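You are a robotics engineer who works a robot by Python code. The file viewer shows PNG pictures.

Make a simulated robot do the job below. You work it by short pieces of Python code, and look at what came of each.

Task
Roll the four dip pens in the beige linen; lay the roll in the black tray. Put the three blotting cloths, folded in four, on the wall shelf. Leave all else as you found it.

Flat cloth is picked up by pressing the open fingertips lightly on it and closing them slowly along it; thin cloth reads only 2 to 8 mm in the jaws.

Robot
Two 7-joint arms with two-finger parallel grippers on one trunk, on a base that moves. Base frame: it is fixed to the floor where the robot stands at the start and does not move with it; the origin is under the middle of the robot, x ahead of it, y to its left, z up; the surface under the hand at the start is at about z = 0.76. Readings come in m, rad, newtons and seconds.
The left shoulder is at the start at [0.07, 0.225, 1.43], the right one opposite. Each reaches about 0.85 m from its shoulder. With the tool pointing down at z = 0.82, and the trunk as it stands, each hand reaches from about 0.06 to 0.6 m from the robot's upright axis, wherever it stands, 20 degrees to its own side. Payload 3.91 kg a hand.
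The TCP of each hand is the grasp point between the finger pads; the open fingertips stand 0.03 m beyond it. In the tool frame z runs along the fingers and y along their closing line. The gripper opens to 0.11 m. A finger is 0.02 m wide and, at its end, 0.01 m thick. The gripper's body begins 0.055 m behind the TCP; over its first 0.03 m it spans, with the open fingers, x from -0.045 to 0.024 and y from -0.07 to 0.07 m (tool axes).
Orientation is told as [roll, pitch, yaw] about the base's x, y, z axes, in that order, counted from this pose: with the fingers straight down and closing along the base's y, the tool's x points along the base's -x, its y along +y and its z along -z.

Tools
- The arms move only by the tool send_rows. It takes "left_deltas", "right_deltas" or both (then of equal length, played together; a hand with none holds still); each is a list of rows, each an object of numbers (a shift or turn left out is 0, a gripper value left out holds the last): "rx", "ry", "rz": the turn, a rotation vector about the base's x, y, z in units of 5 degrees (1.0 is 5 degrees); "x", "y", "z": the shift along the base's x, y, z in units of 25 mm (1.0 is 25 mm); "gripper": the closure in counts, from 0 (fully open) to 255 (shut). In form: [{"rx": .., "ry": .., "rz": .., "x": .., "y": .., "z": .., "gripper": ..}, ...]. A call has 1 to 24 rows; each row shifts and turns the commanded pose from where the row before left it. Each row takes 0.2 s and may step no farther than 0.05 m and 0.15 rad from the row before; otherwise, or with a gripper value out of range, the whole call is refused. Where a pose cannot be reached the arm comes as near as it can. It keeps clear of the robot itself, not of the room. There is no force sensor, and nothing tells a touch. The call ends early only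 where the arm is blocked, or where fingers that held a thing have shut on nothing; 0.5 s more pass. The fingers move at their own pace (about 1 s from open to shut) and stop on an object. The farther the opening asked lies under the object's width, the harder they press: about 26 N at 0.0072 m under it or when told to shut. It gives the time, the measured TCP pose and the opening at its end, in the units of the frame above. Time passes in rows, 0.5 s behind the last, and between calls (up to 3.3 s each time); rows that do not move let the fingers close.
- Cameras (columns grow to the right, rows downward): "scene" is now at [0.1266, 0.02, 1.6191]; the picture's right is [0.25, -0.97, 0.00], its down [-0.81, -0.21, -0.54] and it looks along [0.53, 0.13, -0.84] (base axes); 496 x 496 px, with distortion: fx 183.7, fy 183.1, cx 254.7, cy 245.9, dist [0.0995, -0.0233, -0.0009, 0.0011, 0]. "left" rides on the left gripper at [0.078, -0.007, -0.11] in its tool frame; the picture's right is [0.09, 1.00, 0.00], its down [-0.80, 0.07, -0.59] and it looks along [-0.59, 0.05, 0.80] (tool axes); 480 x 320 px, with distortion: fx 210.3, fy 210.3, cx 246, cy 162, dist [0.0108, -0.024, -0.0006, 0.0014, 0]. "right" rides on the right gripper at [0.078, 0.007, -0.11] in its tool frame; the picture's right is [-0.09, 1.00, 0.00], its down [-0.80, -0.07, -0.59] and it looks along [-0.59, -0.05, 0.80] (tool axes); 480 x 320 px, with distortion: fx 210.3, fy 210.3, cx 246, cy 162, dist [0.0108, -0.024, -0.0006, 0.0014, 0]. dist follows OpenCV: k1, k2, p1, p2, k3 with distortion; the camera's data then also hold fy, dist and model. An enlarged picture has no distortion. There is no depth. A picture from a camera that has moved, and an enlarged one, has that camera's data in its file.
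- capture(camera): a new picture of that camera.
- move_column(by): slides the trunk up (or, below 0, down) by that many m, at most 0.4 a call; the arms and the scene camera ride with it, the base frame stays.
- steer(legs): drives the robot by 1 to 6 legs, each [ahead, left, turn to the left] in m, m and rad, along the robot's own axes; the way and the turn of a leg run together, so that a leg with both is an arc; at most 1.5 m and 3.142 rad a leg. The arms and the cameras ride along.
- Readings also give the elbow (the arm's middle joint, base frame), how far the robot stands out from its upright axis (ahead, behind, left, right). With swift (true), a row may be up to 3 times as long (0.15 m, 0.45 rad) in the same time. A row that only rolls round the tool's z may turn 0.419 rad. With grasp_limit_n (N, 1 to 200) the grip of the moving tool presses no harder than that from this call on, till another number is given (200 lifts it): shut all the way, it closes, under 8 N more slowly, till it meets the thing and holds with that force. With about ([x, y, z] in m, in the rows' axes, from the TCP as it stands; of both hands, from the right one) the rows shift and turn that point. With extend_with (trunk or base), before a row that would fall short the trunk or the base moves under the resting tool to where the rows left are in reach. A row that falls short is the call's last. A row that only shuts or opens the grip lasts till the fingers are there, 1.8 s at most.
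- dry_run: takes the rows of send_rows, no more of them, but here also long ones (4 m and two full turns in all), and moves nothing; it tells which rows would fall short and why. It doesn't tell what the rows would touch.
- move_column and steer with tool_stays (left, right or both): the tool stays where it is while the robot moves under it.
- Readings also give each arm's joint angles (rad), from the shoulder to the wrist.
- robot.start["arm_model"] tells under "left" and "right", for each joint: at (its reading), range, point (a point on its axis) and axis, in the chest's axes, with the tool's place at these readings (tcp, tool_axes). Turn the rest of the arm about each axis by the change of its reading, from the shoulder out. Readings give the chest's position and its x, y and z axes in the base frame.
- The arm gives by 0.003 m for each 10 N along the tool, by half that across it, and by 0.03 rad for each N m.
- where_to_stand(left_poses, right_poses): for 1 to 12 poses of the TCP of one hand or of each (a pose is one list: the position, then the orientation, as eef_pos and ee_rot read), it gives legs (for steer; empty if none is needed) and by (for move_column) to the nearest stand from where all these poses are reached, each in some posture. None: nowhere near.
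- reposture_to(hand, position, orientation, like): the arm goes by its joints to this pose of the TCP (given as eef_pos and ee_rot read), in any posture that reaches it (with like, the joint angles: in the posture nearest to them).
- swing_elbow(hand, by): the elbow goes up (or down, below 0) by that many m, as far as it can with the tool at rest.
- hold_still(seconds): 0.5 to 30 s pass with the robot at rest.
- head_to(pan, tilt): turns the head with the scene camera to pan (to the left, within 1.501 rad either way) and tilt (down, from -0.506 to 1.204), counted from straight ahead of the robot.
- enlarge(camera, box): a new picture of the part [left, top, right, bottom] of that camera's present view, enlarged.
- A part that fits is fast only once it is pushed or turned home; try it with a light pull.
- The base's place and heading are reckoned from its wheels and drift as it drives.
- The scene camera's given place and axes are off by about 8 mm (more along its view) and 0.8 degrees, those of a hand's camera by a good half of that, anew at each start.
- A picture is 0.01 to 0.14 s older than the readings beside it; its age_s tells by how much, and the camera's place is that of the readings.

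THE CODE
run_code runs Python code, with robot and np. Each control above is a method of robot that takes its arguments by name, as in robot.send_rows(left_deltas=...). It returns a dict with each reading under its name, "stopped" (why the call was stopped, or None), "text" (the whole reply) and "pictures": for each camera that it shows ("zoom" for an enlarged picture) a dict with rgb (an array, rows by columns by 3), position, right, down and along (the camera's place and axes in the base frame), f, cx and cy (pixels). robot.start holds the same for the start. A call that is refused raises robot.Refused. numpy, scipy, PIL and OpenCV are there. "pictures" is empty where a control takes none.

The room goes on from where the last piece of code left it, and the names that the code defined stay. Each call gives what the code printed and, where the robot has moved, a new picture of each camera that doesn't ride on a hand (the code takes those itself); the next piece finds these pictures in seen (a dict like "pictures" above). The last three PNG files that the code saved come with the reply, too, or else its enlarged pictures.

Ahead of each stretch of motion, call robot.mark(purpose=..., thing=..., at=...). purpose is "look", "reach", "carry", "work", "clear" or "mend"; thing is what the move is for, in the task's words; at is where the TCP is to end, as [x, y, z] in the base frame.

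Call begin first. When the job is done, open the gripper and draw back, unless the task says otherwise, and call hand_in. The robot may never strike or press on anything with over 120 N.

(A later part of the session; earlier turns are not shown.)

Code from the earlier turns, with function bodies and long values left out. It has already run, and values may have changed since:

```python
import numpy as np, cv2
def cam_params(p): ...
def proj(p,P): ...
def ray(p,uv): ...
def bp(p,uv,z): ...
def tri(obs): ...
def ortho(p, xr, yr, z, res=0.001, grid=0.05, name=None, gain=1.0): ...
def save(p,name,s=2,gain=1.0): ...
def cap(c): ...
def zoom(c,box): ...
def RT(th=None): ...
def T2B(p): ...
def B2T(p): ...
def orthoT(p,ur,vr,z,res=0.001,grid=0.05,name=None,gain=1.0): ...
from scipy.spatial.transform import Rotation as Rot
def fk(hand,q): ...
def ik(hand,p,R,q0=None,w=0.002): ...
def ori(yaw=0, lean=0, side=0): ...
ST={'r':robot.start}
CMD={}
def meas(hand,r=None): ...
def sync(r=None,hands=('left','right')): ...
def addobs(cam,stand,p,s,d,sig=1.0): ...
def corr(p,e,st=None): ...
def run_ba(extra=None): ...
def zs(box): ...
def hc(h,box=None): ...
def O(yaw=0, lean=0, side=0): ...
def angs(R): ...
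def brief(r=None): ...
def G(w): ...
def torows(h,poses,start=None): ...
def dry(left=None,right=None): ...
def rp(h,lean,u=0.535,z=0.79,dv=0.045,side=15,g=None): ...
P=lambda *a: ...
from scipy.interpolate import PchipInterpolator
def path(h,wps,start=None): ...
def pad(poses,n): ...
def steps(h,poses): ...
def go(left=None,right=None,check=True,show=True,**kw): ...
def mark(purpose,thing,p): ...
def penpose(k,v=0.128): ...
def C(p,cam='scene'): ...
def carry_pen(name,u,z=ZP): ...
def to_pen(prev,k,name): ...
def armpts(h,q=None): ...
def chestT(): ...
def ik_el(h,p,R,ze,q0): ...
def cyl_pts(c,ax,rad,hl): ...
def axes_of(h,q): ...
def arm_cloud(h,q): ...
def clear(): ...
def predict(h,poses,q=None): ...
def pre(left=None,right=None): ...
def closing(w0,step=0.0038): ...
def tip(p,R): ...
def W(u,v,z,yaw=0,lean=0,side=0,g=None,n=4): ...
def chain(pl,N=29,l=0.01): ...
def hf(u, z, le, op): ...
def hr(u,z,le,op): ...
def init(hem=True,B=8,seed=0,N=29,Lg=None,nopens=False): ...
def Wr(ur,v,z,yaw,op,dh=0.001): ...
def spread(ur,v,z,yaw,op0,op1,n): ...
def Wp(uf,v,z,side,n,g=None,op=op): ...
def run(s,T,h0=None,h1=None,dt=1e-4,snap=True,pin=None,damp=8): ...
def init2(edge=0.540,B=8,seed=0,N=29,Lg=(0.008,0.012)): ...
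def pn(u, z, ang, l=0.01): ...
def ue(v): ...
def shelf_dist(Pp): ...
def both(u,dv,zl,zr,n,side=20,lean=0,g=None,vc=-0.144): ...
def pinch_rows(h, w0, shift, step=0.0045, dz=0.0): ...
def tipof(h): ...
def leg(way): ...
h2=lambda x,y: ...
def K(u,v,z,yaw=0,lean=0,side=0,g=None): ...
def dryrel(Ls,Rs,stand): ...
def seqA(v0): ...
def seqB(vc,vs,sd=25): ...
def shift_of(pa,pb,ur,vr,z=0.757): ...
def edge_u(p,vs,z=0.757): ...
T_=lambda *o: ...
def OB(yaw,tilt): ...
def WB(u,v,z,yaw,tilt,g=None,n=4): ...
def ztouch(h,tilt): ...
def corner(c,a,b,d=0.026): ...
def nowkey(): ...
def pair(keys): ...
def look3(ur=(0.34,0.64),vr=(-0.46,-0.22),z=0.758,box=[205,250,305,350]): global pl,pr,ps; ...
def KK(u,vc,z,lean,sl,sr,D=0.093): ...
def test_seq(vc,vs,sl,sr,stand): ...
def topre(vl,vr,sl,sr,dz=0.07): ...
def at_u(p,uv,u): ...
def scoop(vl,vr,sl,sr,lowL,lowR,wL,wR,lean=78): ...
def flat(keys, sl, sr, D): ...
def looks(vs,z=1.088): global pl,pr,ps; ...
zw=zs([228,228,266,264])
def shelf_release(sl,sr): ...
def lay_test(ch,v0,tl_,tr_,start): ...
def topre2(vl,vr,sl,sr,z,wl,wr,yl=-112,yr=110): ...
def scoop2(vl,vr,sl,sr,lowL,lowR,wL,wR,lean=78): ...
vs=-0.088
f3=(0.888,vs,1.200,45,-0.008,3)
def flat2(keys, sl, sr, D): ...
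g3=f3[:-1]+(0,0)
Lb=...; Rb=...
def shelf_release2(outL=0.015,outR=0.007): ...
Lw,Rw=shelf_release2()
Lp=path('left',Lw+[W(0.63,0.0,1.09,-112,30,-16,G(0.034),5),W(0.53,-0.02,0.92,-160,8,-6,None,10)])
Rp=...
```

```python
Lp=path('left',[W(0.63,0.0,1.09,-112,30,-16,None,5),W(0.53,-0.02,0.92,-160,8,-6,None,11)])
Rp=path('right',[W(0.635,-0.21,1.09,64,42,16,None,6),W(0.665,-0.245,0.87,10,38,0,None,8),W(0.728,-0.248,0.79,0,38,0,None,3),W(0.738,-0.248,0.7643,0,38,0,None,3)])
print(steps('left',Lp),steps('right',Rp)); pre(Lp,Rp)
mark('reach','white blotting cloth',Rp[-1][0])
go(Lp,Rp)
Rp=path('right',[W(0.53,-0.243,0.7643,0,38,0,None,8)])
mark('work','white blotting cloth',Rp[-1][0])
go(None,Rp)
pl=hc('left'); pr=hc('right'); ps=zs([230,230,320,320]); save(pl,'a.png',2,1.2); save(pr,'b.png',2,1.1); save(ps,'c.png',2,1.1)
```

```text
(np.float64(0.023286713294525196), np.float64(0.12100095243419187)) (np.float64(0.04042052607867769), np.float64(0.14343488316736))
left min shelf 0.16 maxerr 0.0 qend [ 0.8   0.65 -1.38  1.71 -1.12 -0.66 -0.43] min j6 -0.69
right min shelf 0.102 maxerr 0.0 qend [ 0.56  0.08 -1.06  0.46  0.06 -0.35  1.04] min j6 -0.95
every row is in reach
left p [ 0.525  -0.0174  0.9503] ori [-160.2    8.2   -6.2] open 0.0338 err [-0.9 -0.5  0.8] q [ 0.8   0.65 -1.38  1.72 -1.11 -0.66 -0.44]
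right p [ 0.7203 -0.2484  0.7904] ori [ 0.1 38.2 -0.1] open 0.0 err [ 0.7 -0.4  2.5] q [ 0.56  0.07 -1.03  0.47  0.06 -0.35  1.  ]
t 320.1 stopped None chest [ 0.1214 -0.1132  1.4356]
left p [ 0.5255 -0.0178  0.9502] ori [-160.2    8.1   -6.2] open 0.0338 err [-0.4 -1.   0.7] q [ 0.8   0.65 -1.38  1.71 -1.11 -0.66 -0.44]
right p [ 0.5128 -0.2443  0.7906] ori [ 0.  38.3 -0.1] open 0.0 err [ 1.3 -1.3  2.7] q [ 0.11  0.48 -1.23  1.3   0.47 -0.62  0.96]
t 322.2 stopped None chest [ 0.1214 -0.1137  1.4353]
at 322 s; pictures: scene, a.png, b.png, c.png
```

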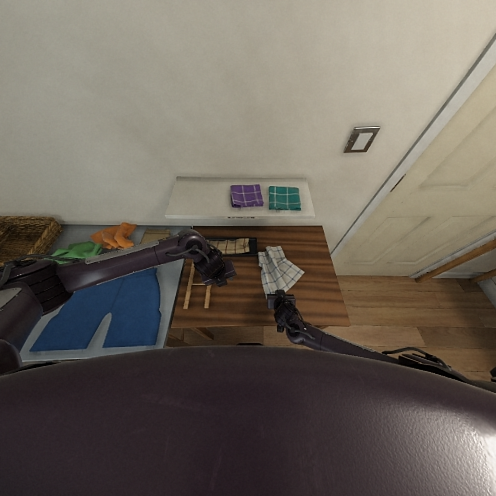

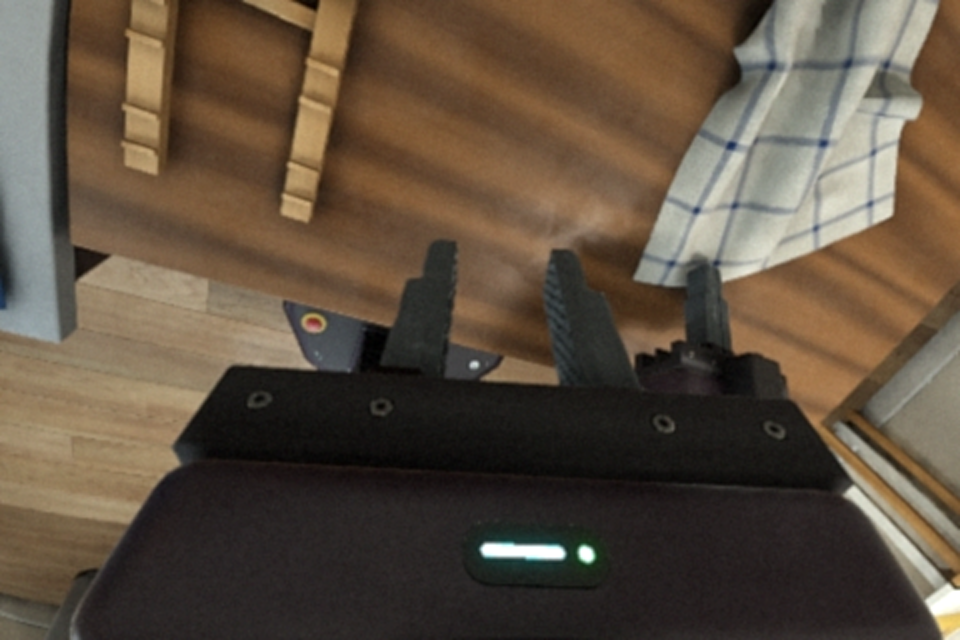

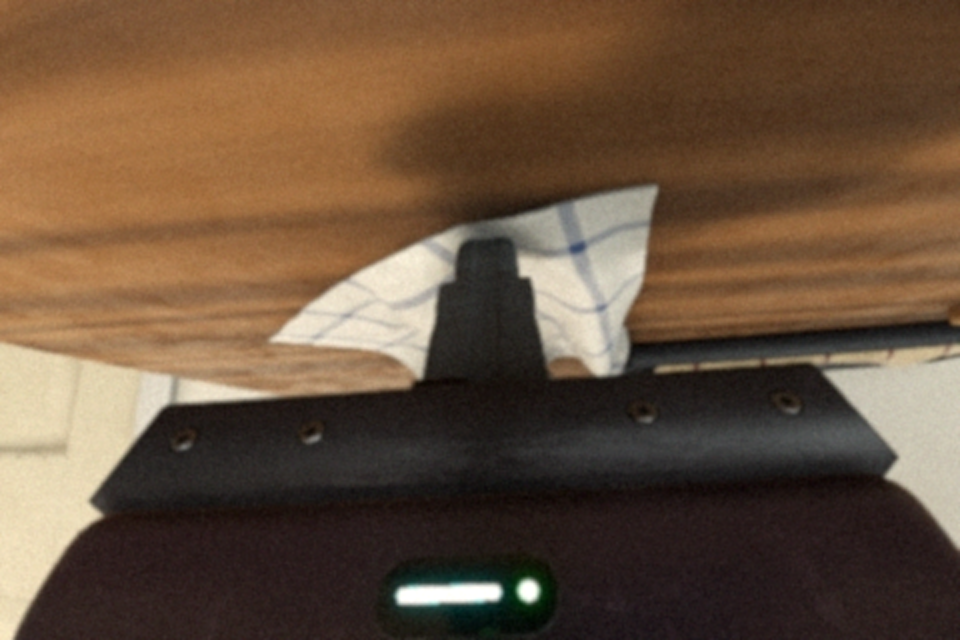

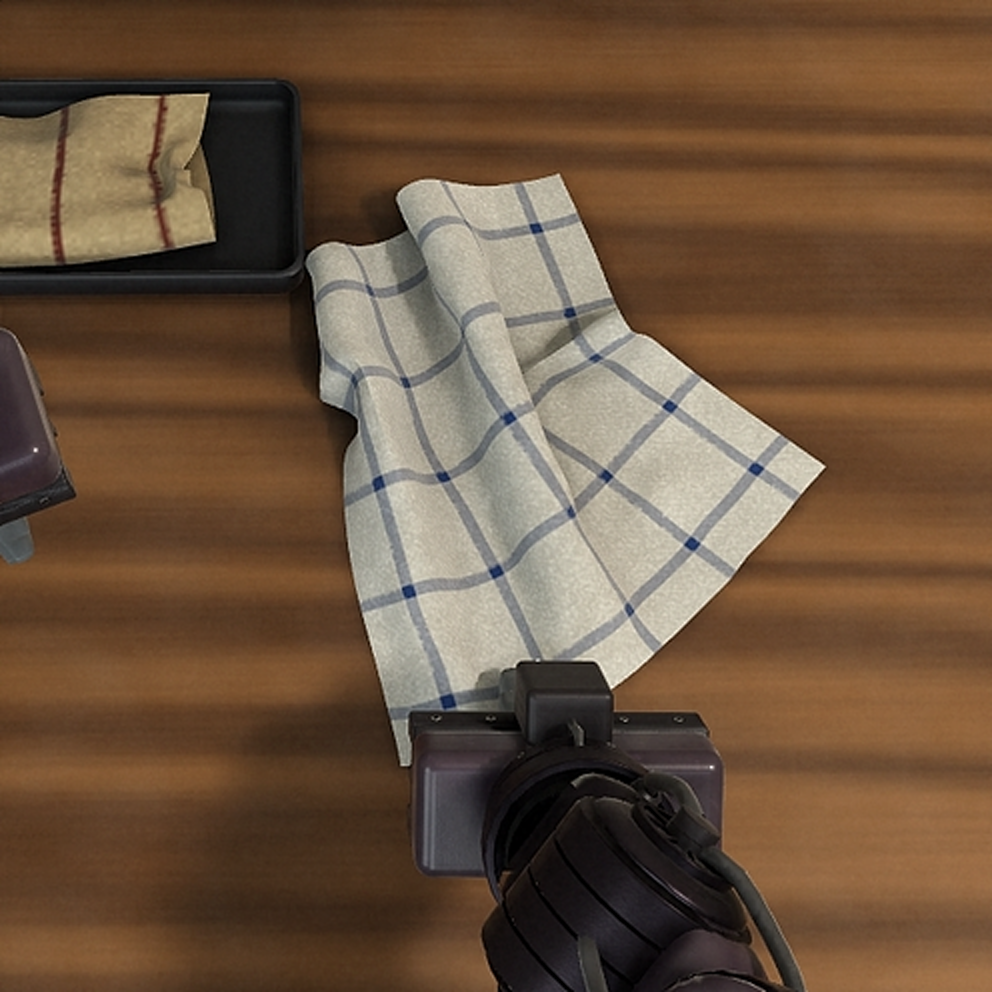

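```python
qA=bp(pl,[h2(634,280),h2(672,286),h2(646,250)],0.758); qA2=bp(pr,[h2(658,185),h2(566,204),h2(650,222)],0.758); print(qA.round(4),qA2.round(4),bp(ps,[h2(400,765),h2(391,717),h2(448,702)],0.758).round(4))
qB=bp(ps,[h2(826,466),h2(797,495),h2(783,436)],0.758); print(qB.round(4),bp(pl,h2(893,215),0.758))
print('spacing',[round(float(np.linalg.norm(bp(ps,h2(*a_),0.758)-bp(ps,h2(*b_),0.758))),4) for a_,b_ in [((757,468),(692,544)),((757,468),(670,405)),((448,702),(409,592)),((537,228),(570,313))]])
cA,yA=corner(*qA,d=0.030); cB,yB=corner(*qB,d=0.030); print(cA,yA,cB,yB)
Rp=path('right',[W(0.535,-0.25,0.80,5,34,0,G(0.034),2),W(0.58,-0.33,0.85,50,15,5,None,7),WB(cB[0],cB[1],0.825,yB,0,None,8)])
Lp=path('left',[(None,None,None,4),W(0.52,-0.13,0.89,-190,3,-3,None,6),WB(cA[0],cA[1],0.825,yA-180,0,None,7)])
print(steps('left',Lp),steps('right',Rp)); pre(Lp,Rp)
def lay_test2(ch,v0):
    dd=cB-cA; st=((cA[0]+cB[0])/2,(cA[1]+cB[1])/2,0.76,0.76,np.degrees(np.arctan2(dd[1],dd[0])),np.linalg.norm(dd),yA-180,yB,0,0,0)
    Lq,Rq=pair([st,(0.535,-0.265,0.88,0.88,-35,0.185,-180,110,0,0,3),(0.498,v0,1.005,1.005,0,0.19,-135,135,0,0,5),(0.498,v0+0.165,0.87,0.87,0,0.19,-135,135,0,0,5),(0.49,v0+0.045,0.77,0.77,0,0.19,-135,135,0,0,4)])
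    d=np.array([0,0,ch-B2T(ST['r']['chest position'])[2]])
    Ls=[Lp[3],Lp[9],Lp[-1]]+[(p-d,R,g) for p,R,g in [WB(cA[0],cA[1],0.76,yA-180,0)[:3]]+Lq]
    Rs=[Rp[3],Rp[9],Rp[-1]]+[(p-d,R,g) for p,R,g in [WB(cB[0],cB[1],0.76,yB,0)[:3]]+Rq]
    print(ch,v0,dry(Ls,Rs)[:450])
lay_test2(1.386,-0.22)
```

```text
[[ 0.5032 -0.1927  0.758 ]
 [ 0.5103 -0.2305  0.758 ]
 [ 0.5303 -0.1867  0.758 ]] [[ 0.5047 -0.1908  0.758 ]
 [ 0.5111 -0.2174  0.758 ]
 [ 0.5277 -0.1865  0.758 ]] [[ 0.5021 -0.1915  0.758 ]
 [ 0.5225 -0.1883  0.758 ]
 [ 0.5291 -0.2128  0.758 ]]
[[ 0.6398 -0.3904  0.758 ]
 [ 0.6254 -0.3752  0.758 ]
 [ 0.6547 -0.3727  0.758 ]] [[ 0.6422 -0.3919  0.758 ]]
spacing [0.0501, 0.0481, 0.0512, 0.0487]
[ 0.5283 -0.2092] -33.37627917963481 [ 0.6389 -0.3604] 91.6711329681105
(np.float64(0.025702214036477173), np.float64(0.11688677664601886)) (np.float64(0.022369309985952976), np.float64(0.1389396816569612))
left min shelf 0.106 maxerr 0.0 qend [ 0.89 -0.24 -1.7   0.66 -1.05 -0.42 -1.32] min j6 -0.66
right min shelf 0.033 maxerr 0.0 qend [ 0.81  0.44 -1.17  0.77 -1.06 -0.46  0.03] min j6 -0.81
every row is in reach
1.386 -0.22 every row is in reach
at 322 s; pictures: scene
```

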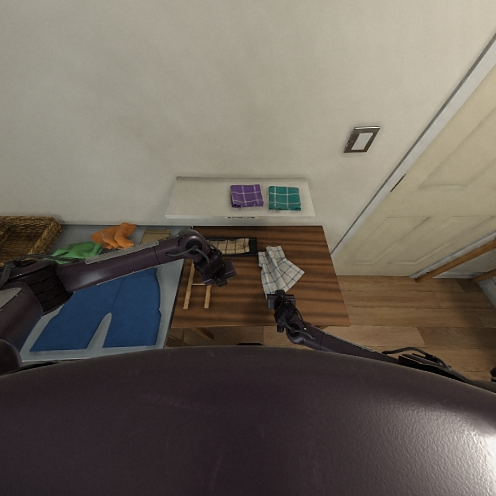

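```python
Rp=path('right',[W(0.495,-0.22,0.7643,0,38,0,None,3)])
mark('work','white blotting cloth',Rp[-1][0])
go(None,Rp,show=False)
pl=hc('left'); pr=hc('right'); ps=zs([230,235,320,325]); save(pl,'a.png',2,1.2); save(ps,'c.png',2,1.1)
```

```text
at 323 s; pictures: scene, a.png, c.png
```

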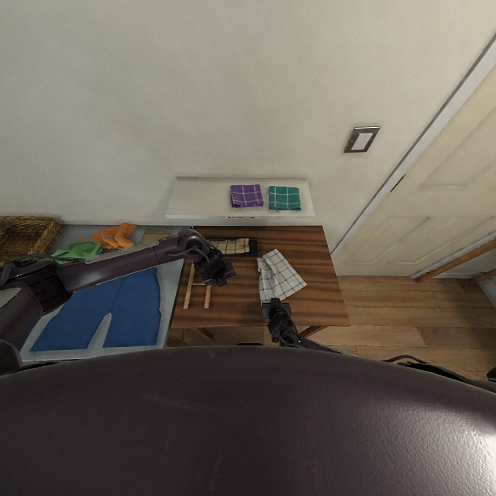

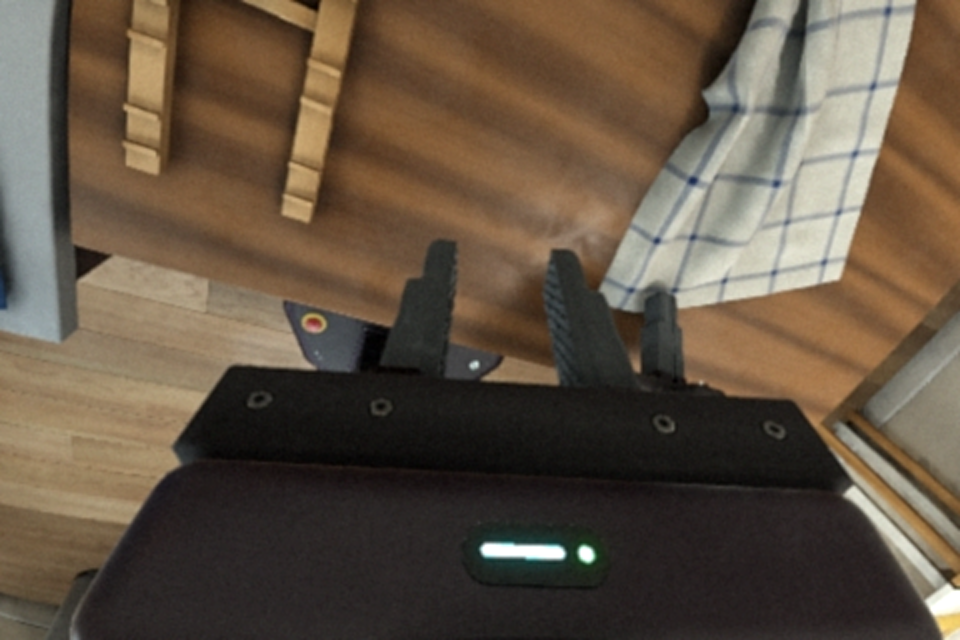

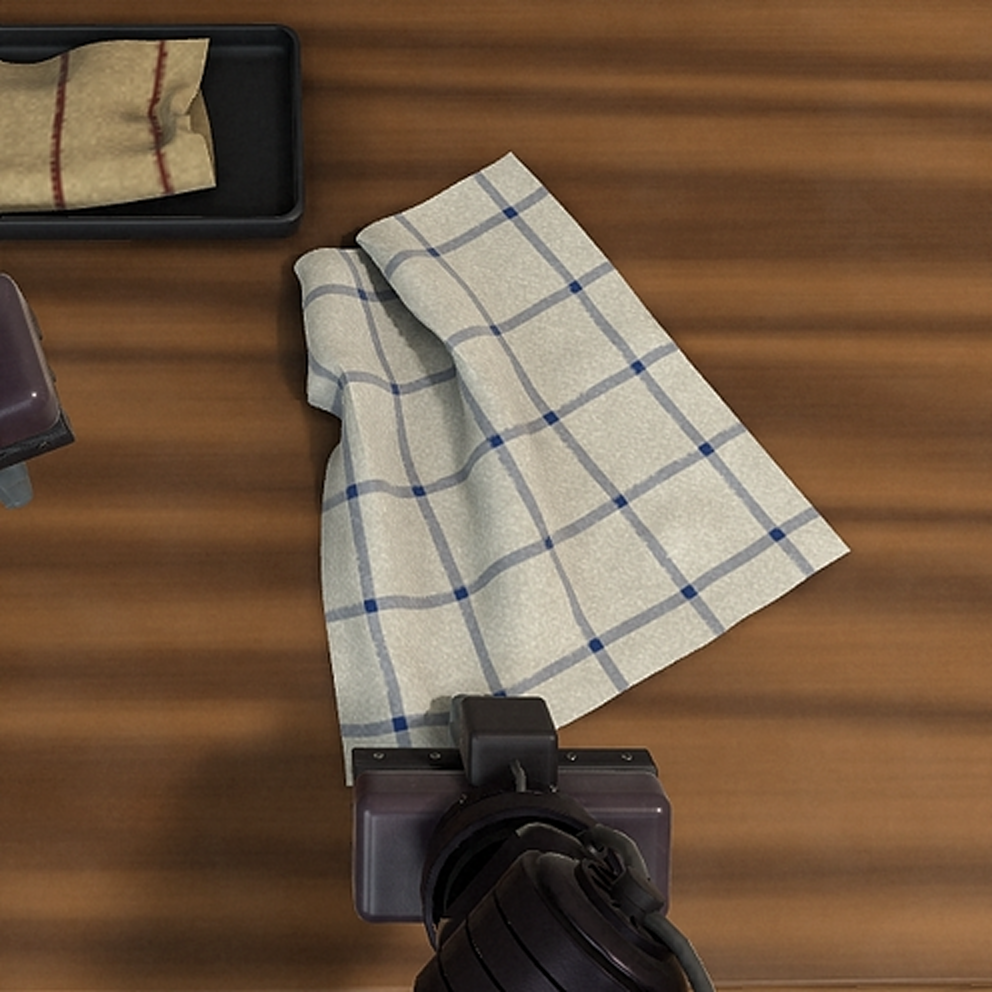

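```python
qA=bp(ps,[h2(345,785),h2(340,732),h2(404,778)],0.758); qA[2]=qA[0]+(bp(pl,h2(640,312),0.758)[0]-bp(pl,h2(610,308),0.758)[0])
qB=bp(ps,[h2(851,550),h2(812,574),h2(816,514)],0.758)
cA,yA=corner(*qA,d=0.030); cB,yB=corner(*qB,d=0.030); print(qA[0],cA,yA,qB[0],cB,yB)
assert -50<yA<-25 and 65<yB<95
Rp=path('right',[W(0.50,-0.228,0.80,5,34,0,G(0.034),2),W(0.54,-0.32,0.85,42,15,5,None,6),WB(cB[0],cB[1],0.825,yB,0,None,7)])
Lp=path('left',[(None,None,None,3),W(0.50,-0.11,0.89,-192,3,-3,None,6),WB(cA[0],cA[1],0.825,yA-180,0,None,6)])
print(steps('left',Lp),steps('right',Rp)); pre(Lp,Rp); lay_test2(1.386,-0.22)
mark('reach','white blotting cloth',Rp[-1][0]-[0,0,0.05])
go(Lp,Rp)
r=robot.move_column(by=-0.05); sync(r); brief()
pl=hc('left',[150,30,350,170]); pr=hc('right',[150,30,350,170]); save(pl,'a.png',2,1.2); save(pr,'b.png',2,1.1)
```

```text
[ 0.4712 -0.1679  0.758 ] [ 0.495  -0.1861] -37.33703481473272 [ 0.5736 -0.392   0.758 ] [ 0.5792 -0.3625] 79.38831149211988
(np.float64(0.022290696552011588), np.float64(0.123480660814341)) (np.float64(0.024111037692145607), np.float64(0.13709418910500237))
left min shelf 0.132 maxerr 0.0 qend [ 0.88 -0.08 -1.72  0.94 -1.06 -0.5  -1.28] min j6 -0.67
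right min shelf 0.091 maxerr 0.0 qend [ 0.61  0.6  -1.03  1.11 -1.08 -0.59  0.32] min j6 -0.85
every row is in reach
1.386 -0.22 every row is in reach
left p [ 0.4943 -0.1872  0.8549] ori [142.8   0.1  -0.1] open 0.0338 err [-0.7 -1.1 -0.1] q [ 0.87 -0.07 -1.72  0.95 -1.06 -0.51 -1.27]
right p [ 0.5787 -0.3647  0.855 ] ori [79.3  0.2  0.1] open 0.0341 err [-0.5 -2.2  0. ] q [ 0.59  0.61 -1.01  1.13 -1.07 -0.61  0.31]
t 326.9 stopped None chest [ 0.1231 -0.1162  1.4363]
left p [ 0.4945 -0.187   0.8056] ori [142.8   0.1  -0.1] open 0.0338 err [0. 0. 0.] q [ 0.88 -0.07 -1.72  0.95 -1.06 -0.51 -1.27]
right p [ 0.5779 -0.3645  0.8059] ori [79.2  0.2  0.1] open 0.0341 err [0. 0. 0.] q [ 0.6   0.62 -1.03  1.14 -1.07 -0.6   0.33]
t 328.1 stopped None chest [ 0.1226 -0.116   1.386 ]
at 328 s; pictures: scene, a.png, b.png
```

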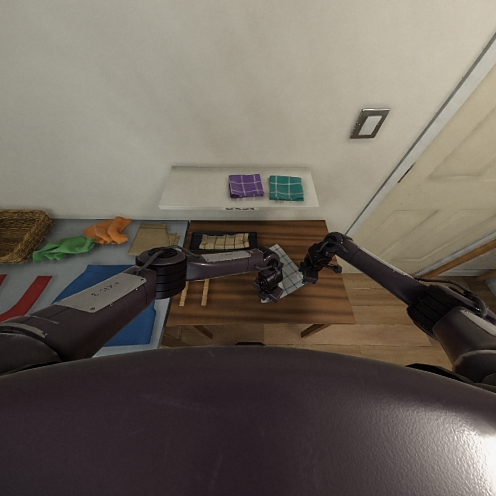

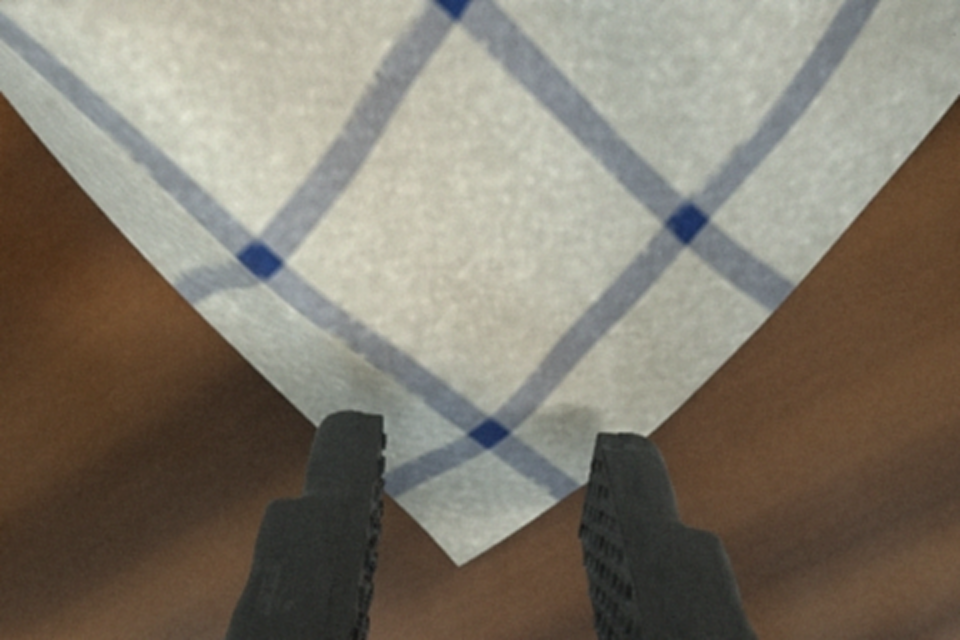

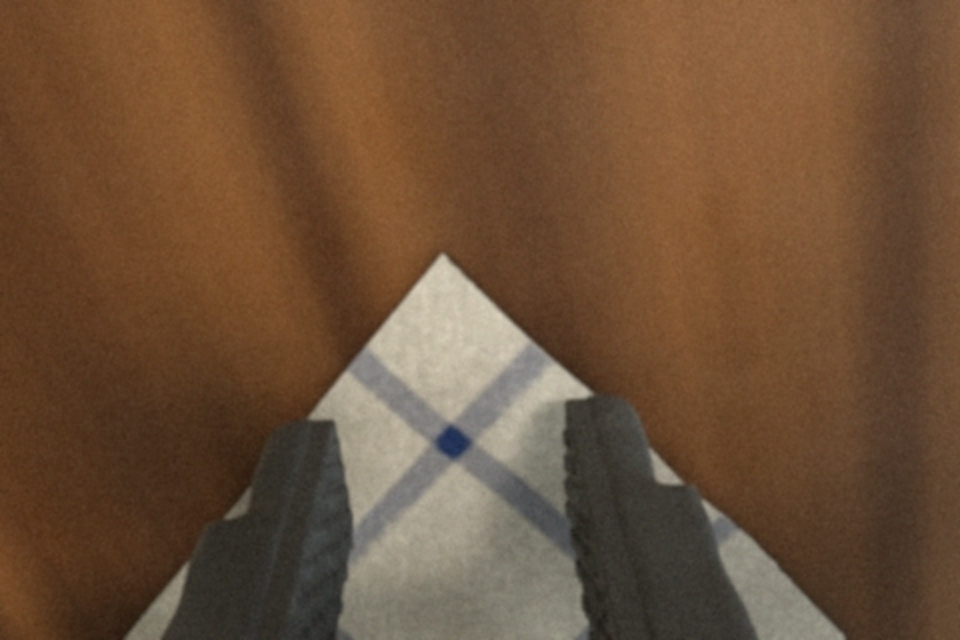

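```python
qA=bp(pl,[h2(458,566),h2(185,295),h2(783,297)],0.759); qB=bp(pr,[h2(443,253),h2(245,490),h2(727,522)],0.758)
cA,yA=corner(*qA,d=0.030); cB,yB=corner(*qB,d=0.030); print(qA[0],cA,yA,qB[0],cB,yB,np.linalg.norm(qA[0]-qB[0]))
assert np.linalg.norm(cA-tipof('left')[:2])<0.008 and np.linalg.norm(cB-tipof('right')[:2])<0.008
e=np.r_[(cB-cA)/np.linalg.norm(cB-cA),0]
gs=closing(0.034); n=len(gs)
def pin(h,c,yaw,sh):
    w0=WB(c[0],c[1],ztouch(h,0)-0.0022,yaw,0,None,2)
    return path(h,[WB(c[0],c[1],0.767,yaw,0,None,2),w0,(None,None,[None,gs[0]],2),(w0[0]+sh,None,gs[1:]+[None],n),(None,None,None,1)])
Lp=pin('left',cA,-217,0.007*e); Rp=pin('right',cB,79,-0.007*e)
pre(Lp,Rp)
mark('reach','white blotting cloth',Lp[-1][0])
go(Lp,Rp)
pl=hc('left',[150,30,350,170]); pr=hc('right',[150,30,350,170]); save(pl,'a.png',2,1.1); save(pr,'b.png',2,1.1)
```

```text
[ 0.473 -0.167  0.759] [ 0.4975 -0.1842] -35.05392351462502 [ 0.5717 -0.3918  0.758 ] [ 0.5783 -0.3625] 77.31430093454834 0.24551276725935187
left min shelf 0.129 maxerr 0.0 qend [ 0.86 -0.13 -1.73  0.83 -1.01 -0.47 -1.33] min j6 -0.5
right min shelf 0.093 maxerr 0.0 qend [ 0.6   0.57 -1.05  1.07 -1.03 -0.59  0.3 ] min j6 -0.59
every row is in reach
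left p [ 0.5004 -0.1908  0.7919] ori [142.6   0.2  -0. ] open 0.0 err [-0.  -0.2  2.6] q [ 0.86 -0.12 -1.74  0.84 -1.02 -0.47 -1.33]
right p [ 0.5771 -0.3569  0.7911] ori [79.1 -0.1  0.1] open 0.0026 err [ 1.7 -0.7  2.7] q [ 0.6   0.57 -1.05  1.07 -1.04 -0.59  0.3 ]
t 331.5 stopped None chest [ 0.1212 -0.1154  1.3861]
at 332 s; pictures: scene, a.png, b.png
```

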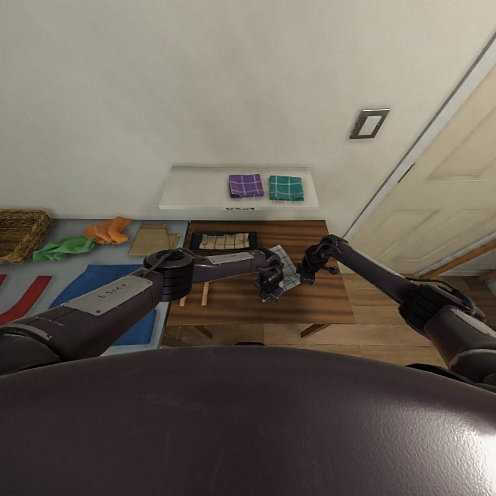

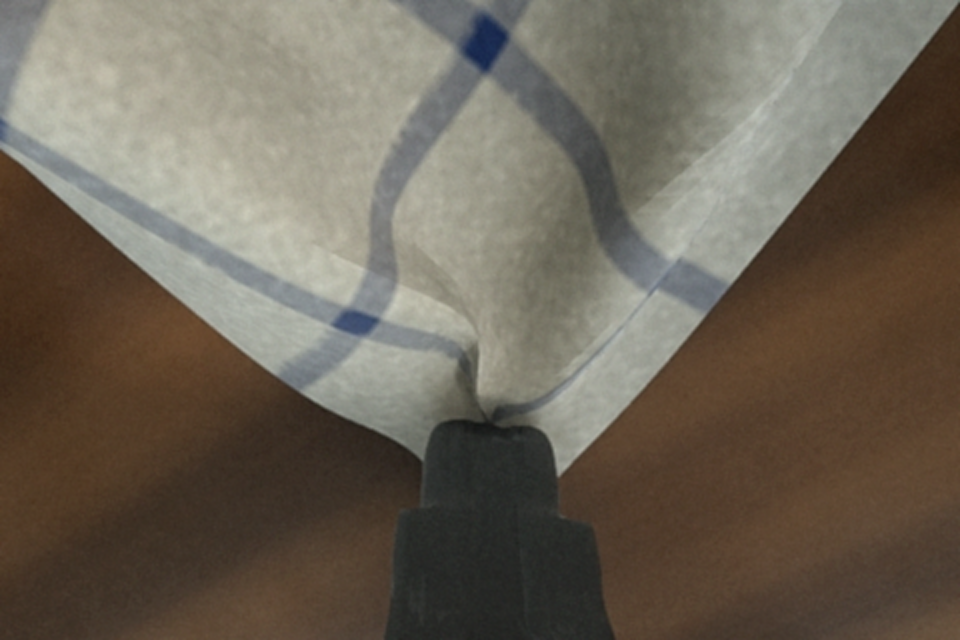

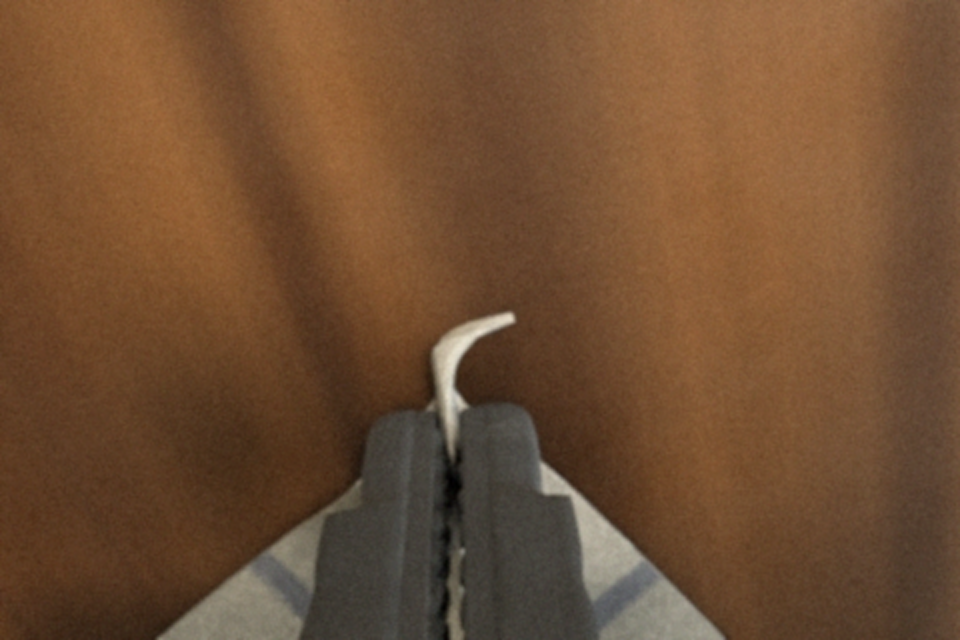

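```python
t_=tipof('left')
Lp=path('left',[WB(t_[0],t_[1],0.776,-217,0,[None,G(0.035),None],3)])
mark('mend','white blotting cloth',Lp[-1][0])
go(Lp,None)
pl=hc('left',[150,30,350,170]); save(pl,'a.png',2,1.1)
ps=zs([240,255,310,315]); save(ps,'c.png',2,1.1)
```

```text
left p [ 0.5007 -0.1908  0.8055] ori [142.6   0.2   0. ] open 0.0351 err [ 0.3 -0.2 -0.5] q [ 0.88 -0.1  -1.72  0.91 -1.06 -0.49 -1.29]
right p [ 0.5772 -0.3569  0.791 ] ori [79.1 -0.2  0. ] open 0.0026 err [ 1.8 -0.8  2.6] q [ 0.6   0.57 -1.05  1.07 -1.04 -0.59  0.3 ]
t 332.7 stopped None chest [ 0.1219 -0.1157  1.386 ]
at 333 s; pictures: scene, a.png, c.png
```

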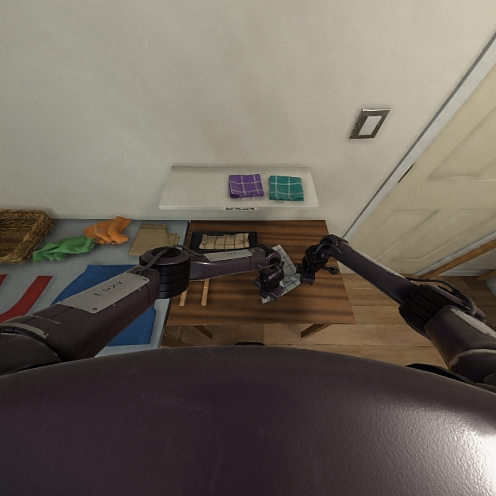

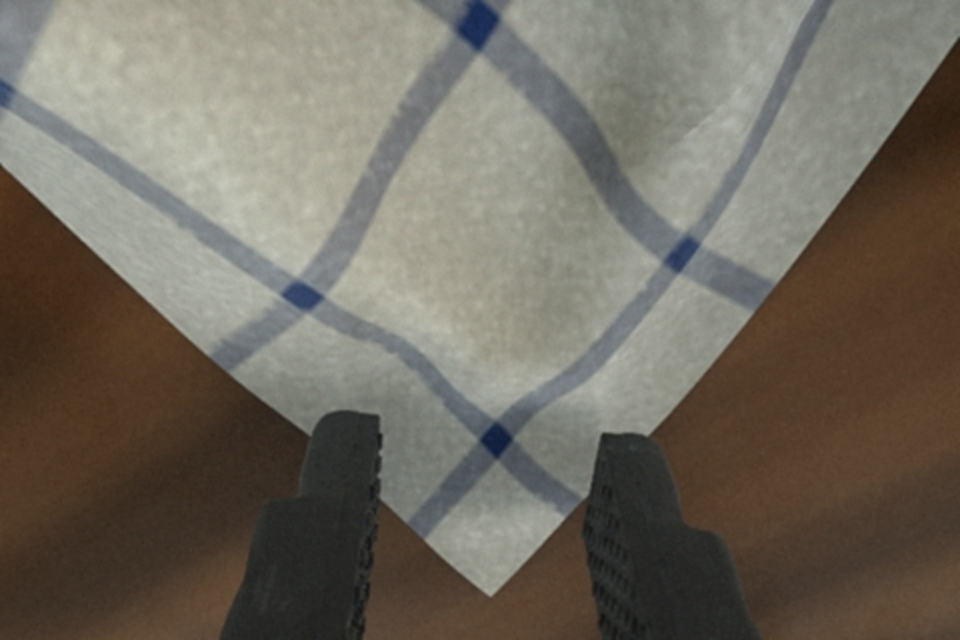

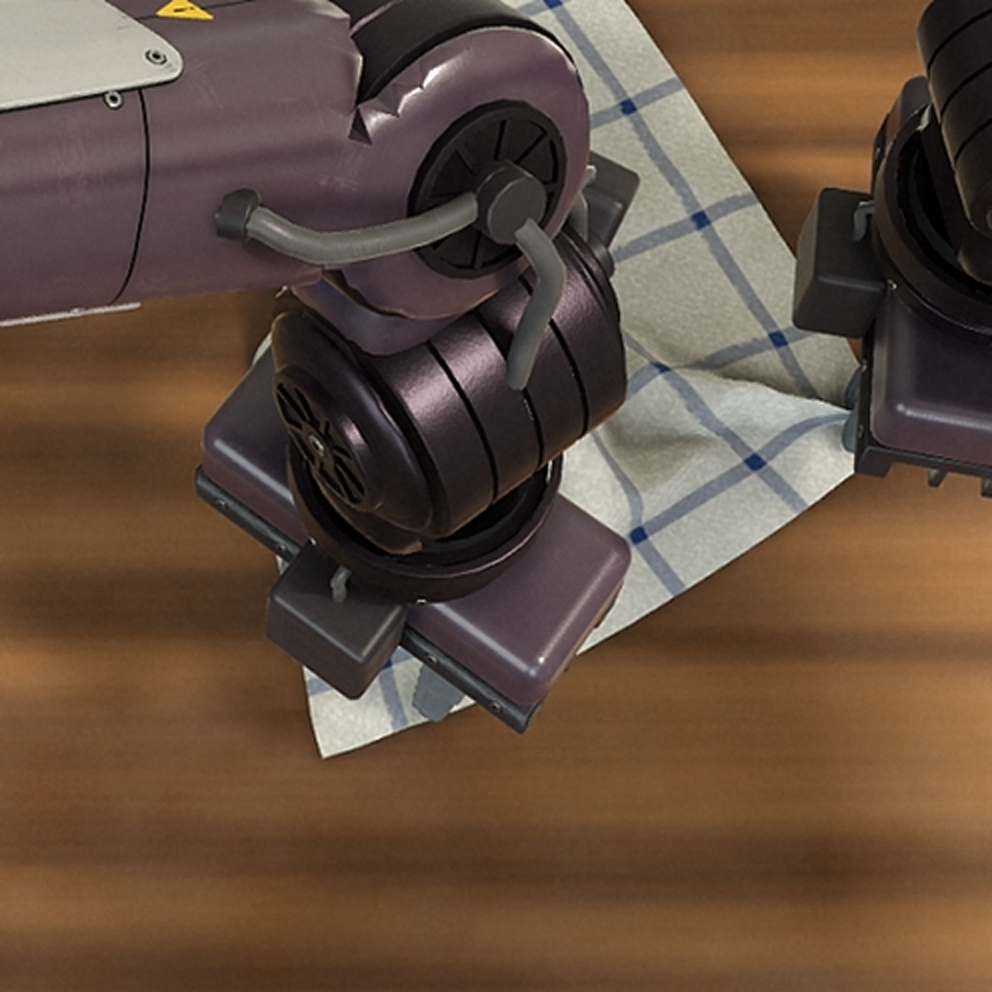

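```python
qA=bp(pl,[h2(491,597),h2(218,362),h2(763,296)],0.759)
cA,yA=corner(*qA,d=0.029); print(qA[0],cA,yA)
assert np.linalg.norm(cA-tipof('left')[:2])<0.010
gs=closing(0.035)
w0=WB(cA[0],cA[1],ztouch('left',0)-0.0026,yA-180,0,None,2)
Lp=path('left',[WB(cA[0],cA[1],0.767,yA-180,0,None,2),w0,(None,None,[None,None]+gs+[None],len(gs)+3)])
pR=CMD['right'][0]
Rp=path('right',[(None,None,None,4),(pR-0.012*e+[0,0,0.006],None,None,3)])
mark('mend','white blotting cloth',Lp[-1][0])
go(Lp,Rp)
pl=hc('left',[150,30,350,170]); save(pl,'a.png',2,1.1)
```

```text
[ 0.4693 -0.1723  0.759 ] [ 0.4948 -0.1861] -28.429487508593695
left p [ 0.4954 -0.1878  0.7918] ori [151.5   0.1   0.1] open 0.0036 err [ 0.6 -1.7  2.9] q [ 0.84 -0.1  -1.69  0.87 -1.03 -0.52 -1.19]
right p [ 0.571  -0.3453  0.7941] ori [79.1 -0.2  0. ] open 0.0026 err [ 0.6 -0.1 -0.3] q [ 0.59  0.57 -1.04  1.11 -1.05 -0.62  0.33]
t 341.1 stopped None chest [ 0.1219 -0.1156  1.3861]
at 341 s; pictures: scene, a.png
```

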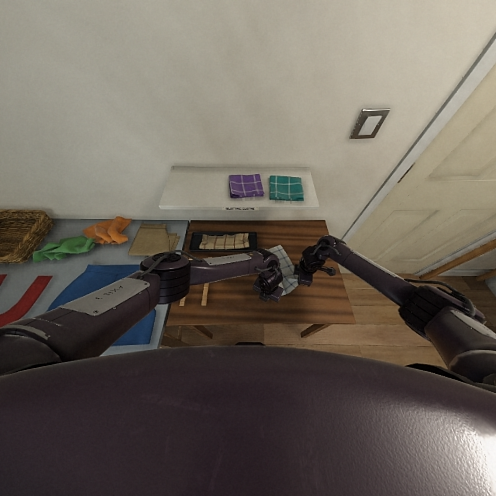

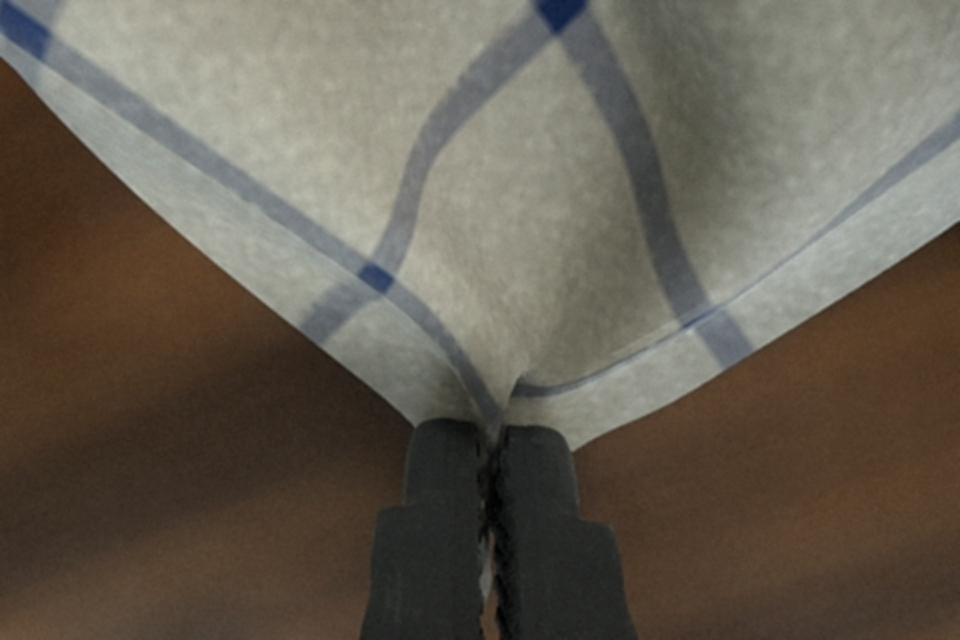

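```python
k0=list(nowkey()[:8])+[0,0,0]; k0[6]-=360; print(np.round(k0,3))
k1=(0.496,-0.225,1.003,1.003,0,0.187,-135,135,0,0,8)
Lp,Rp=pair([tuple(k0),(0.525,-0.262,0.88,0.88,-42,0.182,-182,97,0,0,6),k1])
print(steps('left',Lp),steps('right',Rp)); pre(Lp,Rp)
mark('work','white blotting cloth',Lp[-1][0])
go(Lp,Rp)
pl=hc('left'); pr=hc('right'); ps=zs([225,240,335,350]); save(pl,'a.png',2,1.2); save(pr,'b.png',2,1.1); save(ps,'c.png',2,1.2)
```

```text
[   0.533   -0.266    0.759    0.764  -64.57     0.176 -208.4     79.
    0.       0.       0.   ]
(np.float64(0.02808568202932675), np.float64(0.13561149604061473)) (np.float64(0.026324213027261113), np.float64(0.11084987597980618))
left min shelf 0.134 maxerr 0.0 qend [ 1.42 -0.14 -1.75  1.71 -1.44 -0.17  1.07] min j6 -0.7
right min shelf 0.063 maxerr 0.0 qend [ 1.4   0.52 -1.63  1.61 -1.44 -0.15  0.3 ] min j6 -0.64
every row is in reach
left p [ 0.4032 -0.2247  1.0327] ori [-135.3    0.     0.2] open 0.0023 err [ 0.7  0.3 -0.3] q [ 1.42 -0.14 -1.74  1.71 -1.45 -0.18  1.07]
right p [ 0.59   -0.2242  1.0329] ori [135.1   0.2   0. ] open 0.0026 err [ 0.5  0.8 -0.1] q [ 1.41  0.52 -1.64  1.62 -1.43 -0.15  0.31]
t 344.3 stopped None chest [ 0.1231 -0.1155  1.385 ]
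at 344 s; pictures: scene, a.png, b.png, c.png
```

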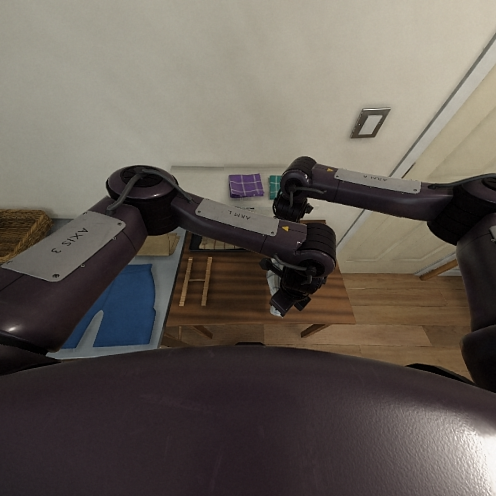

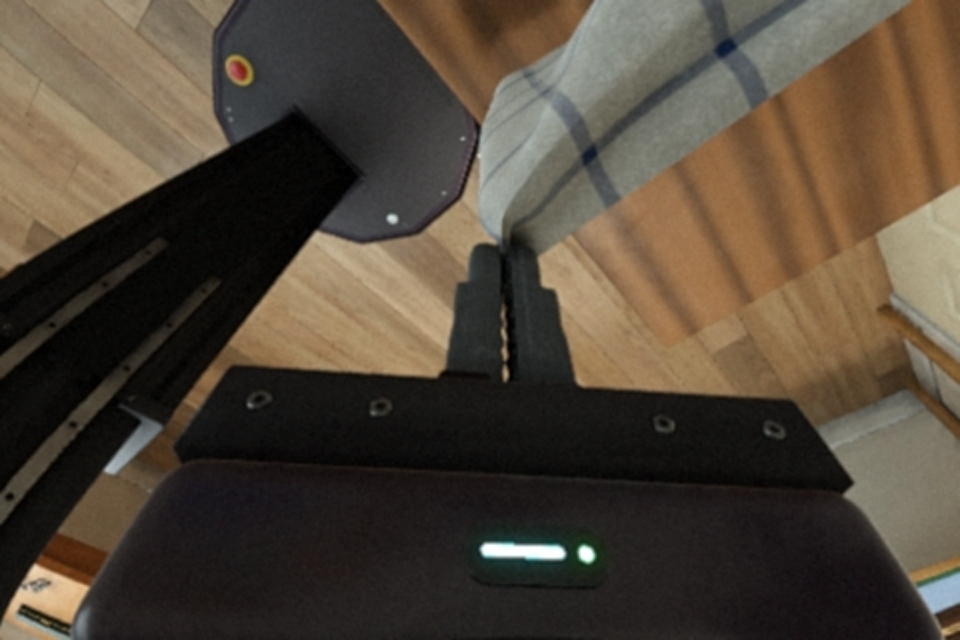

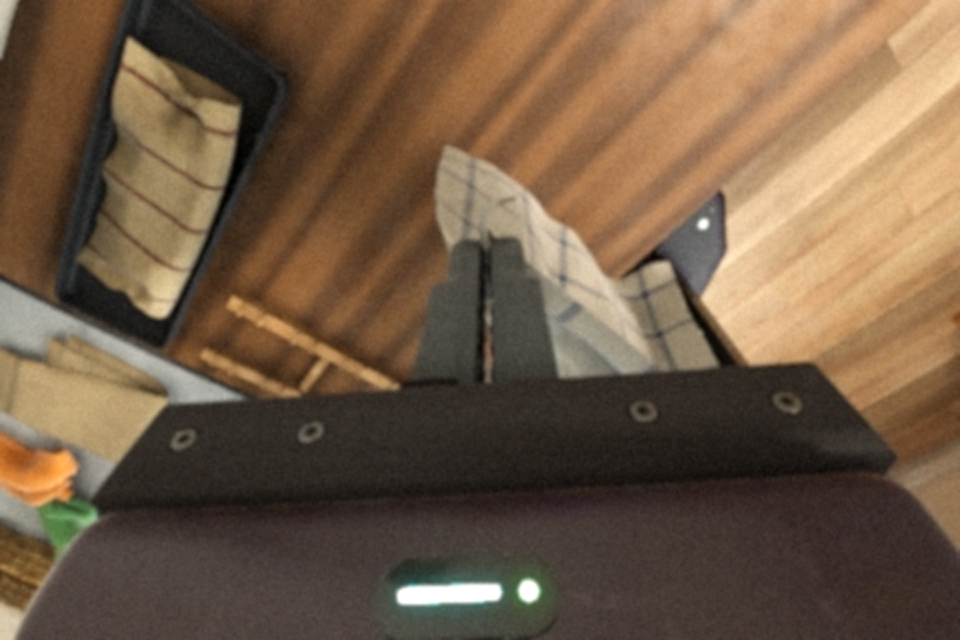

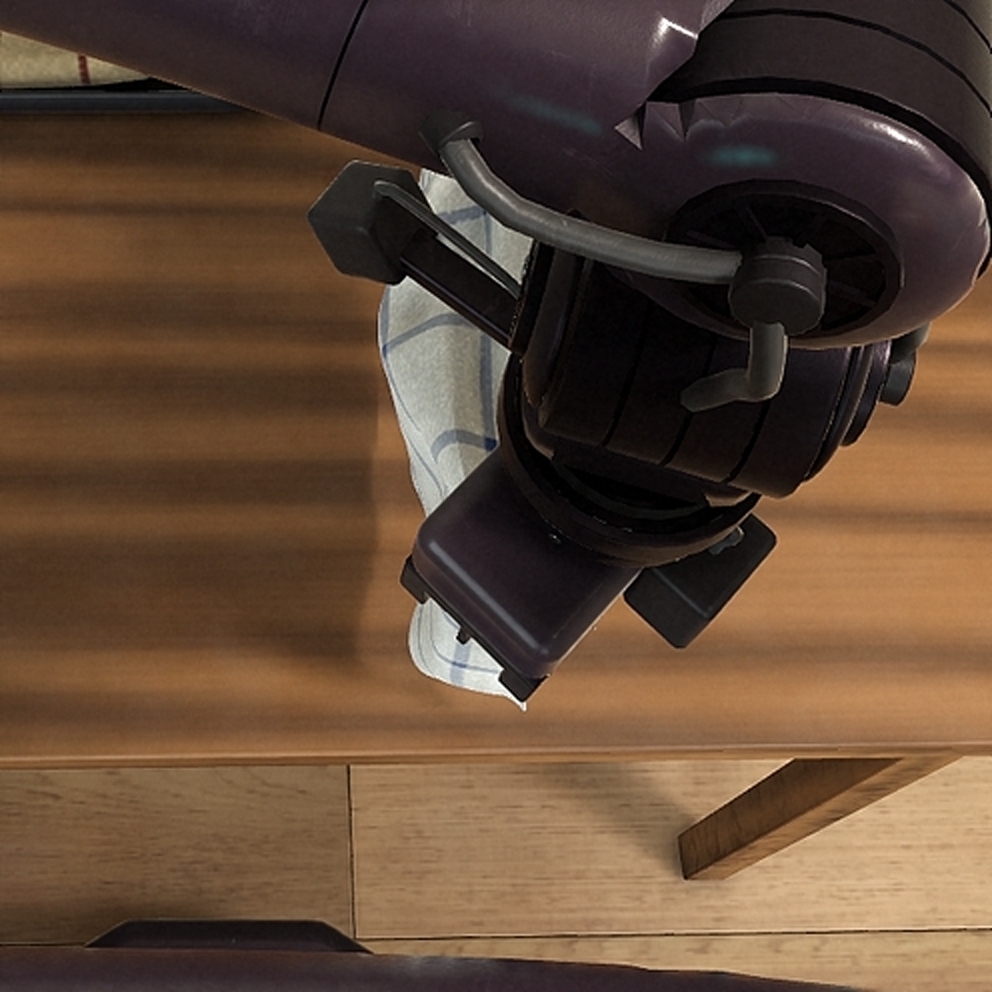

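```python
zr=hc('right',[200,55,380,190]); save(zr,'b.png',2,1.0)
z2=zs([258,290,298,330]); save(z2,'c.png',2,1.0)
print(bp(zr,[h2(0,0)],0.78))
```

```text
[[ 0.6644 -0.1809  0.78  ]]
at 347 s; pictures: b.png, c.png
```

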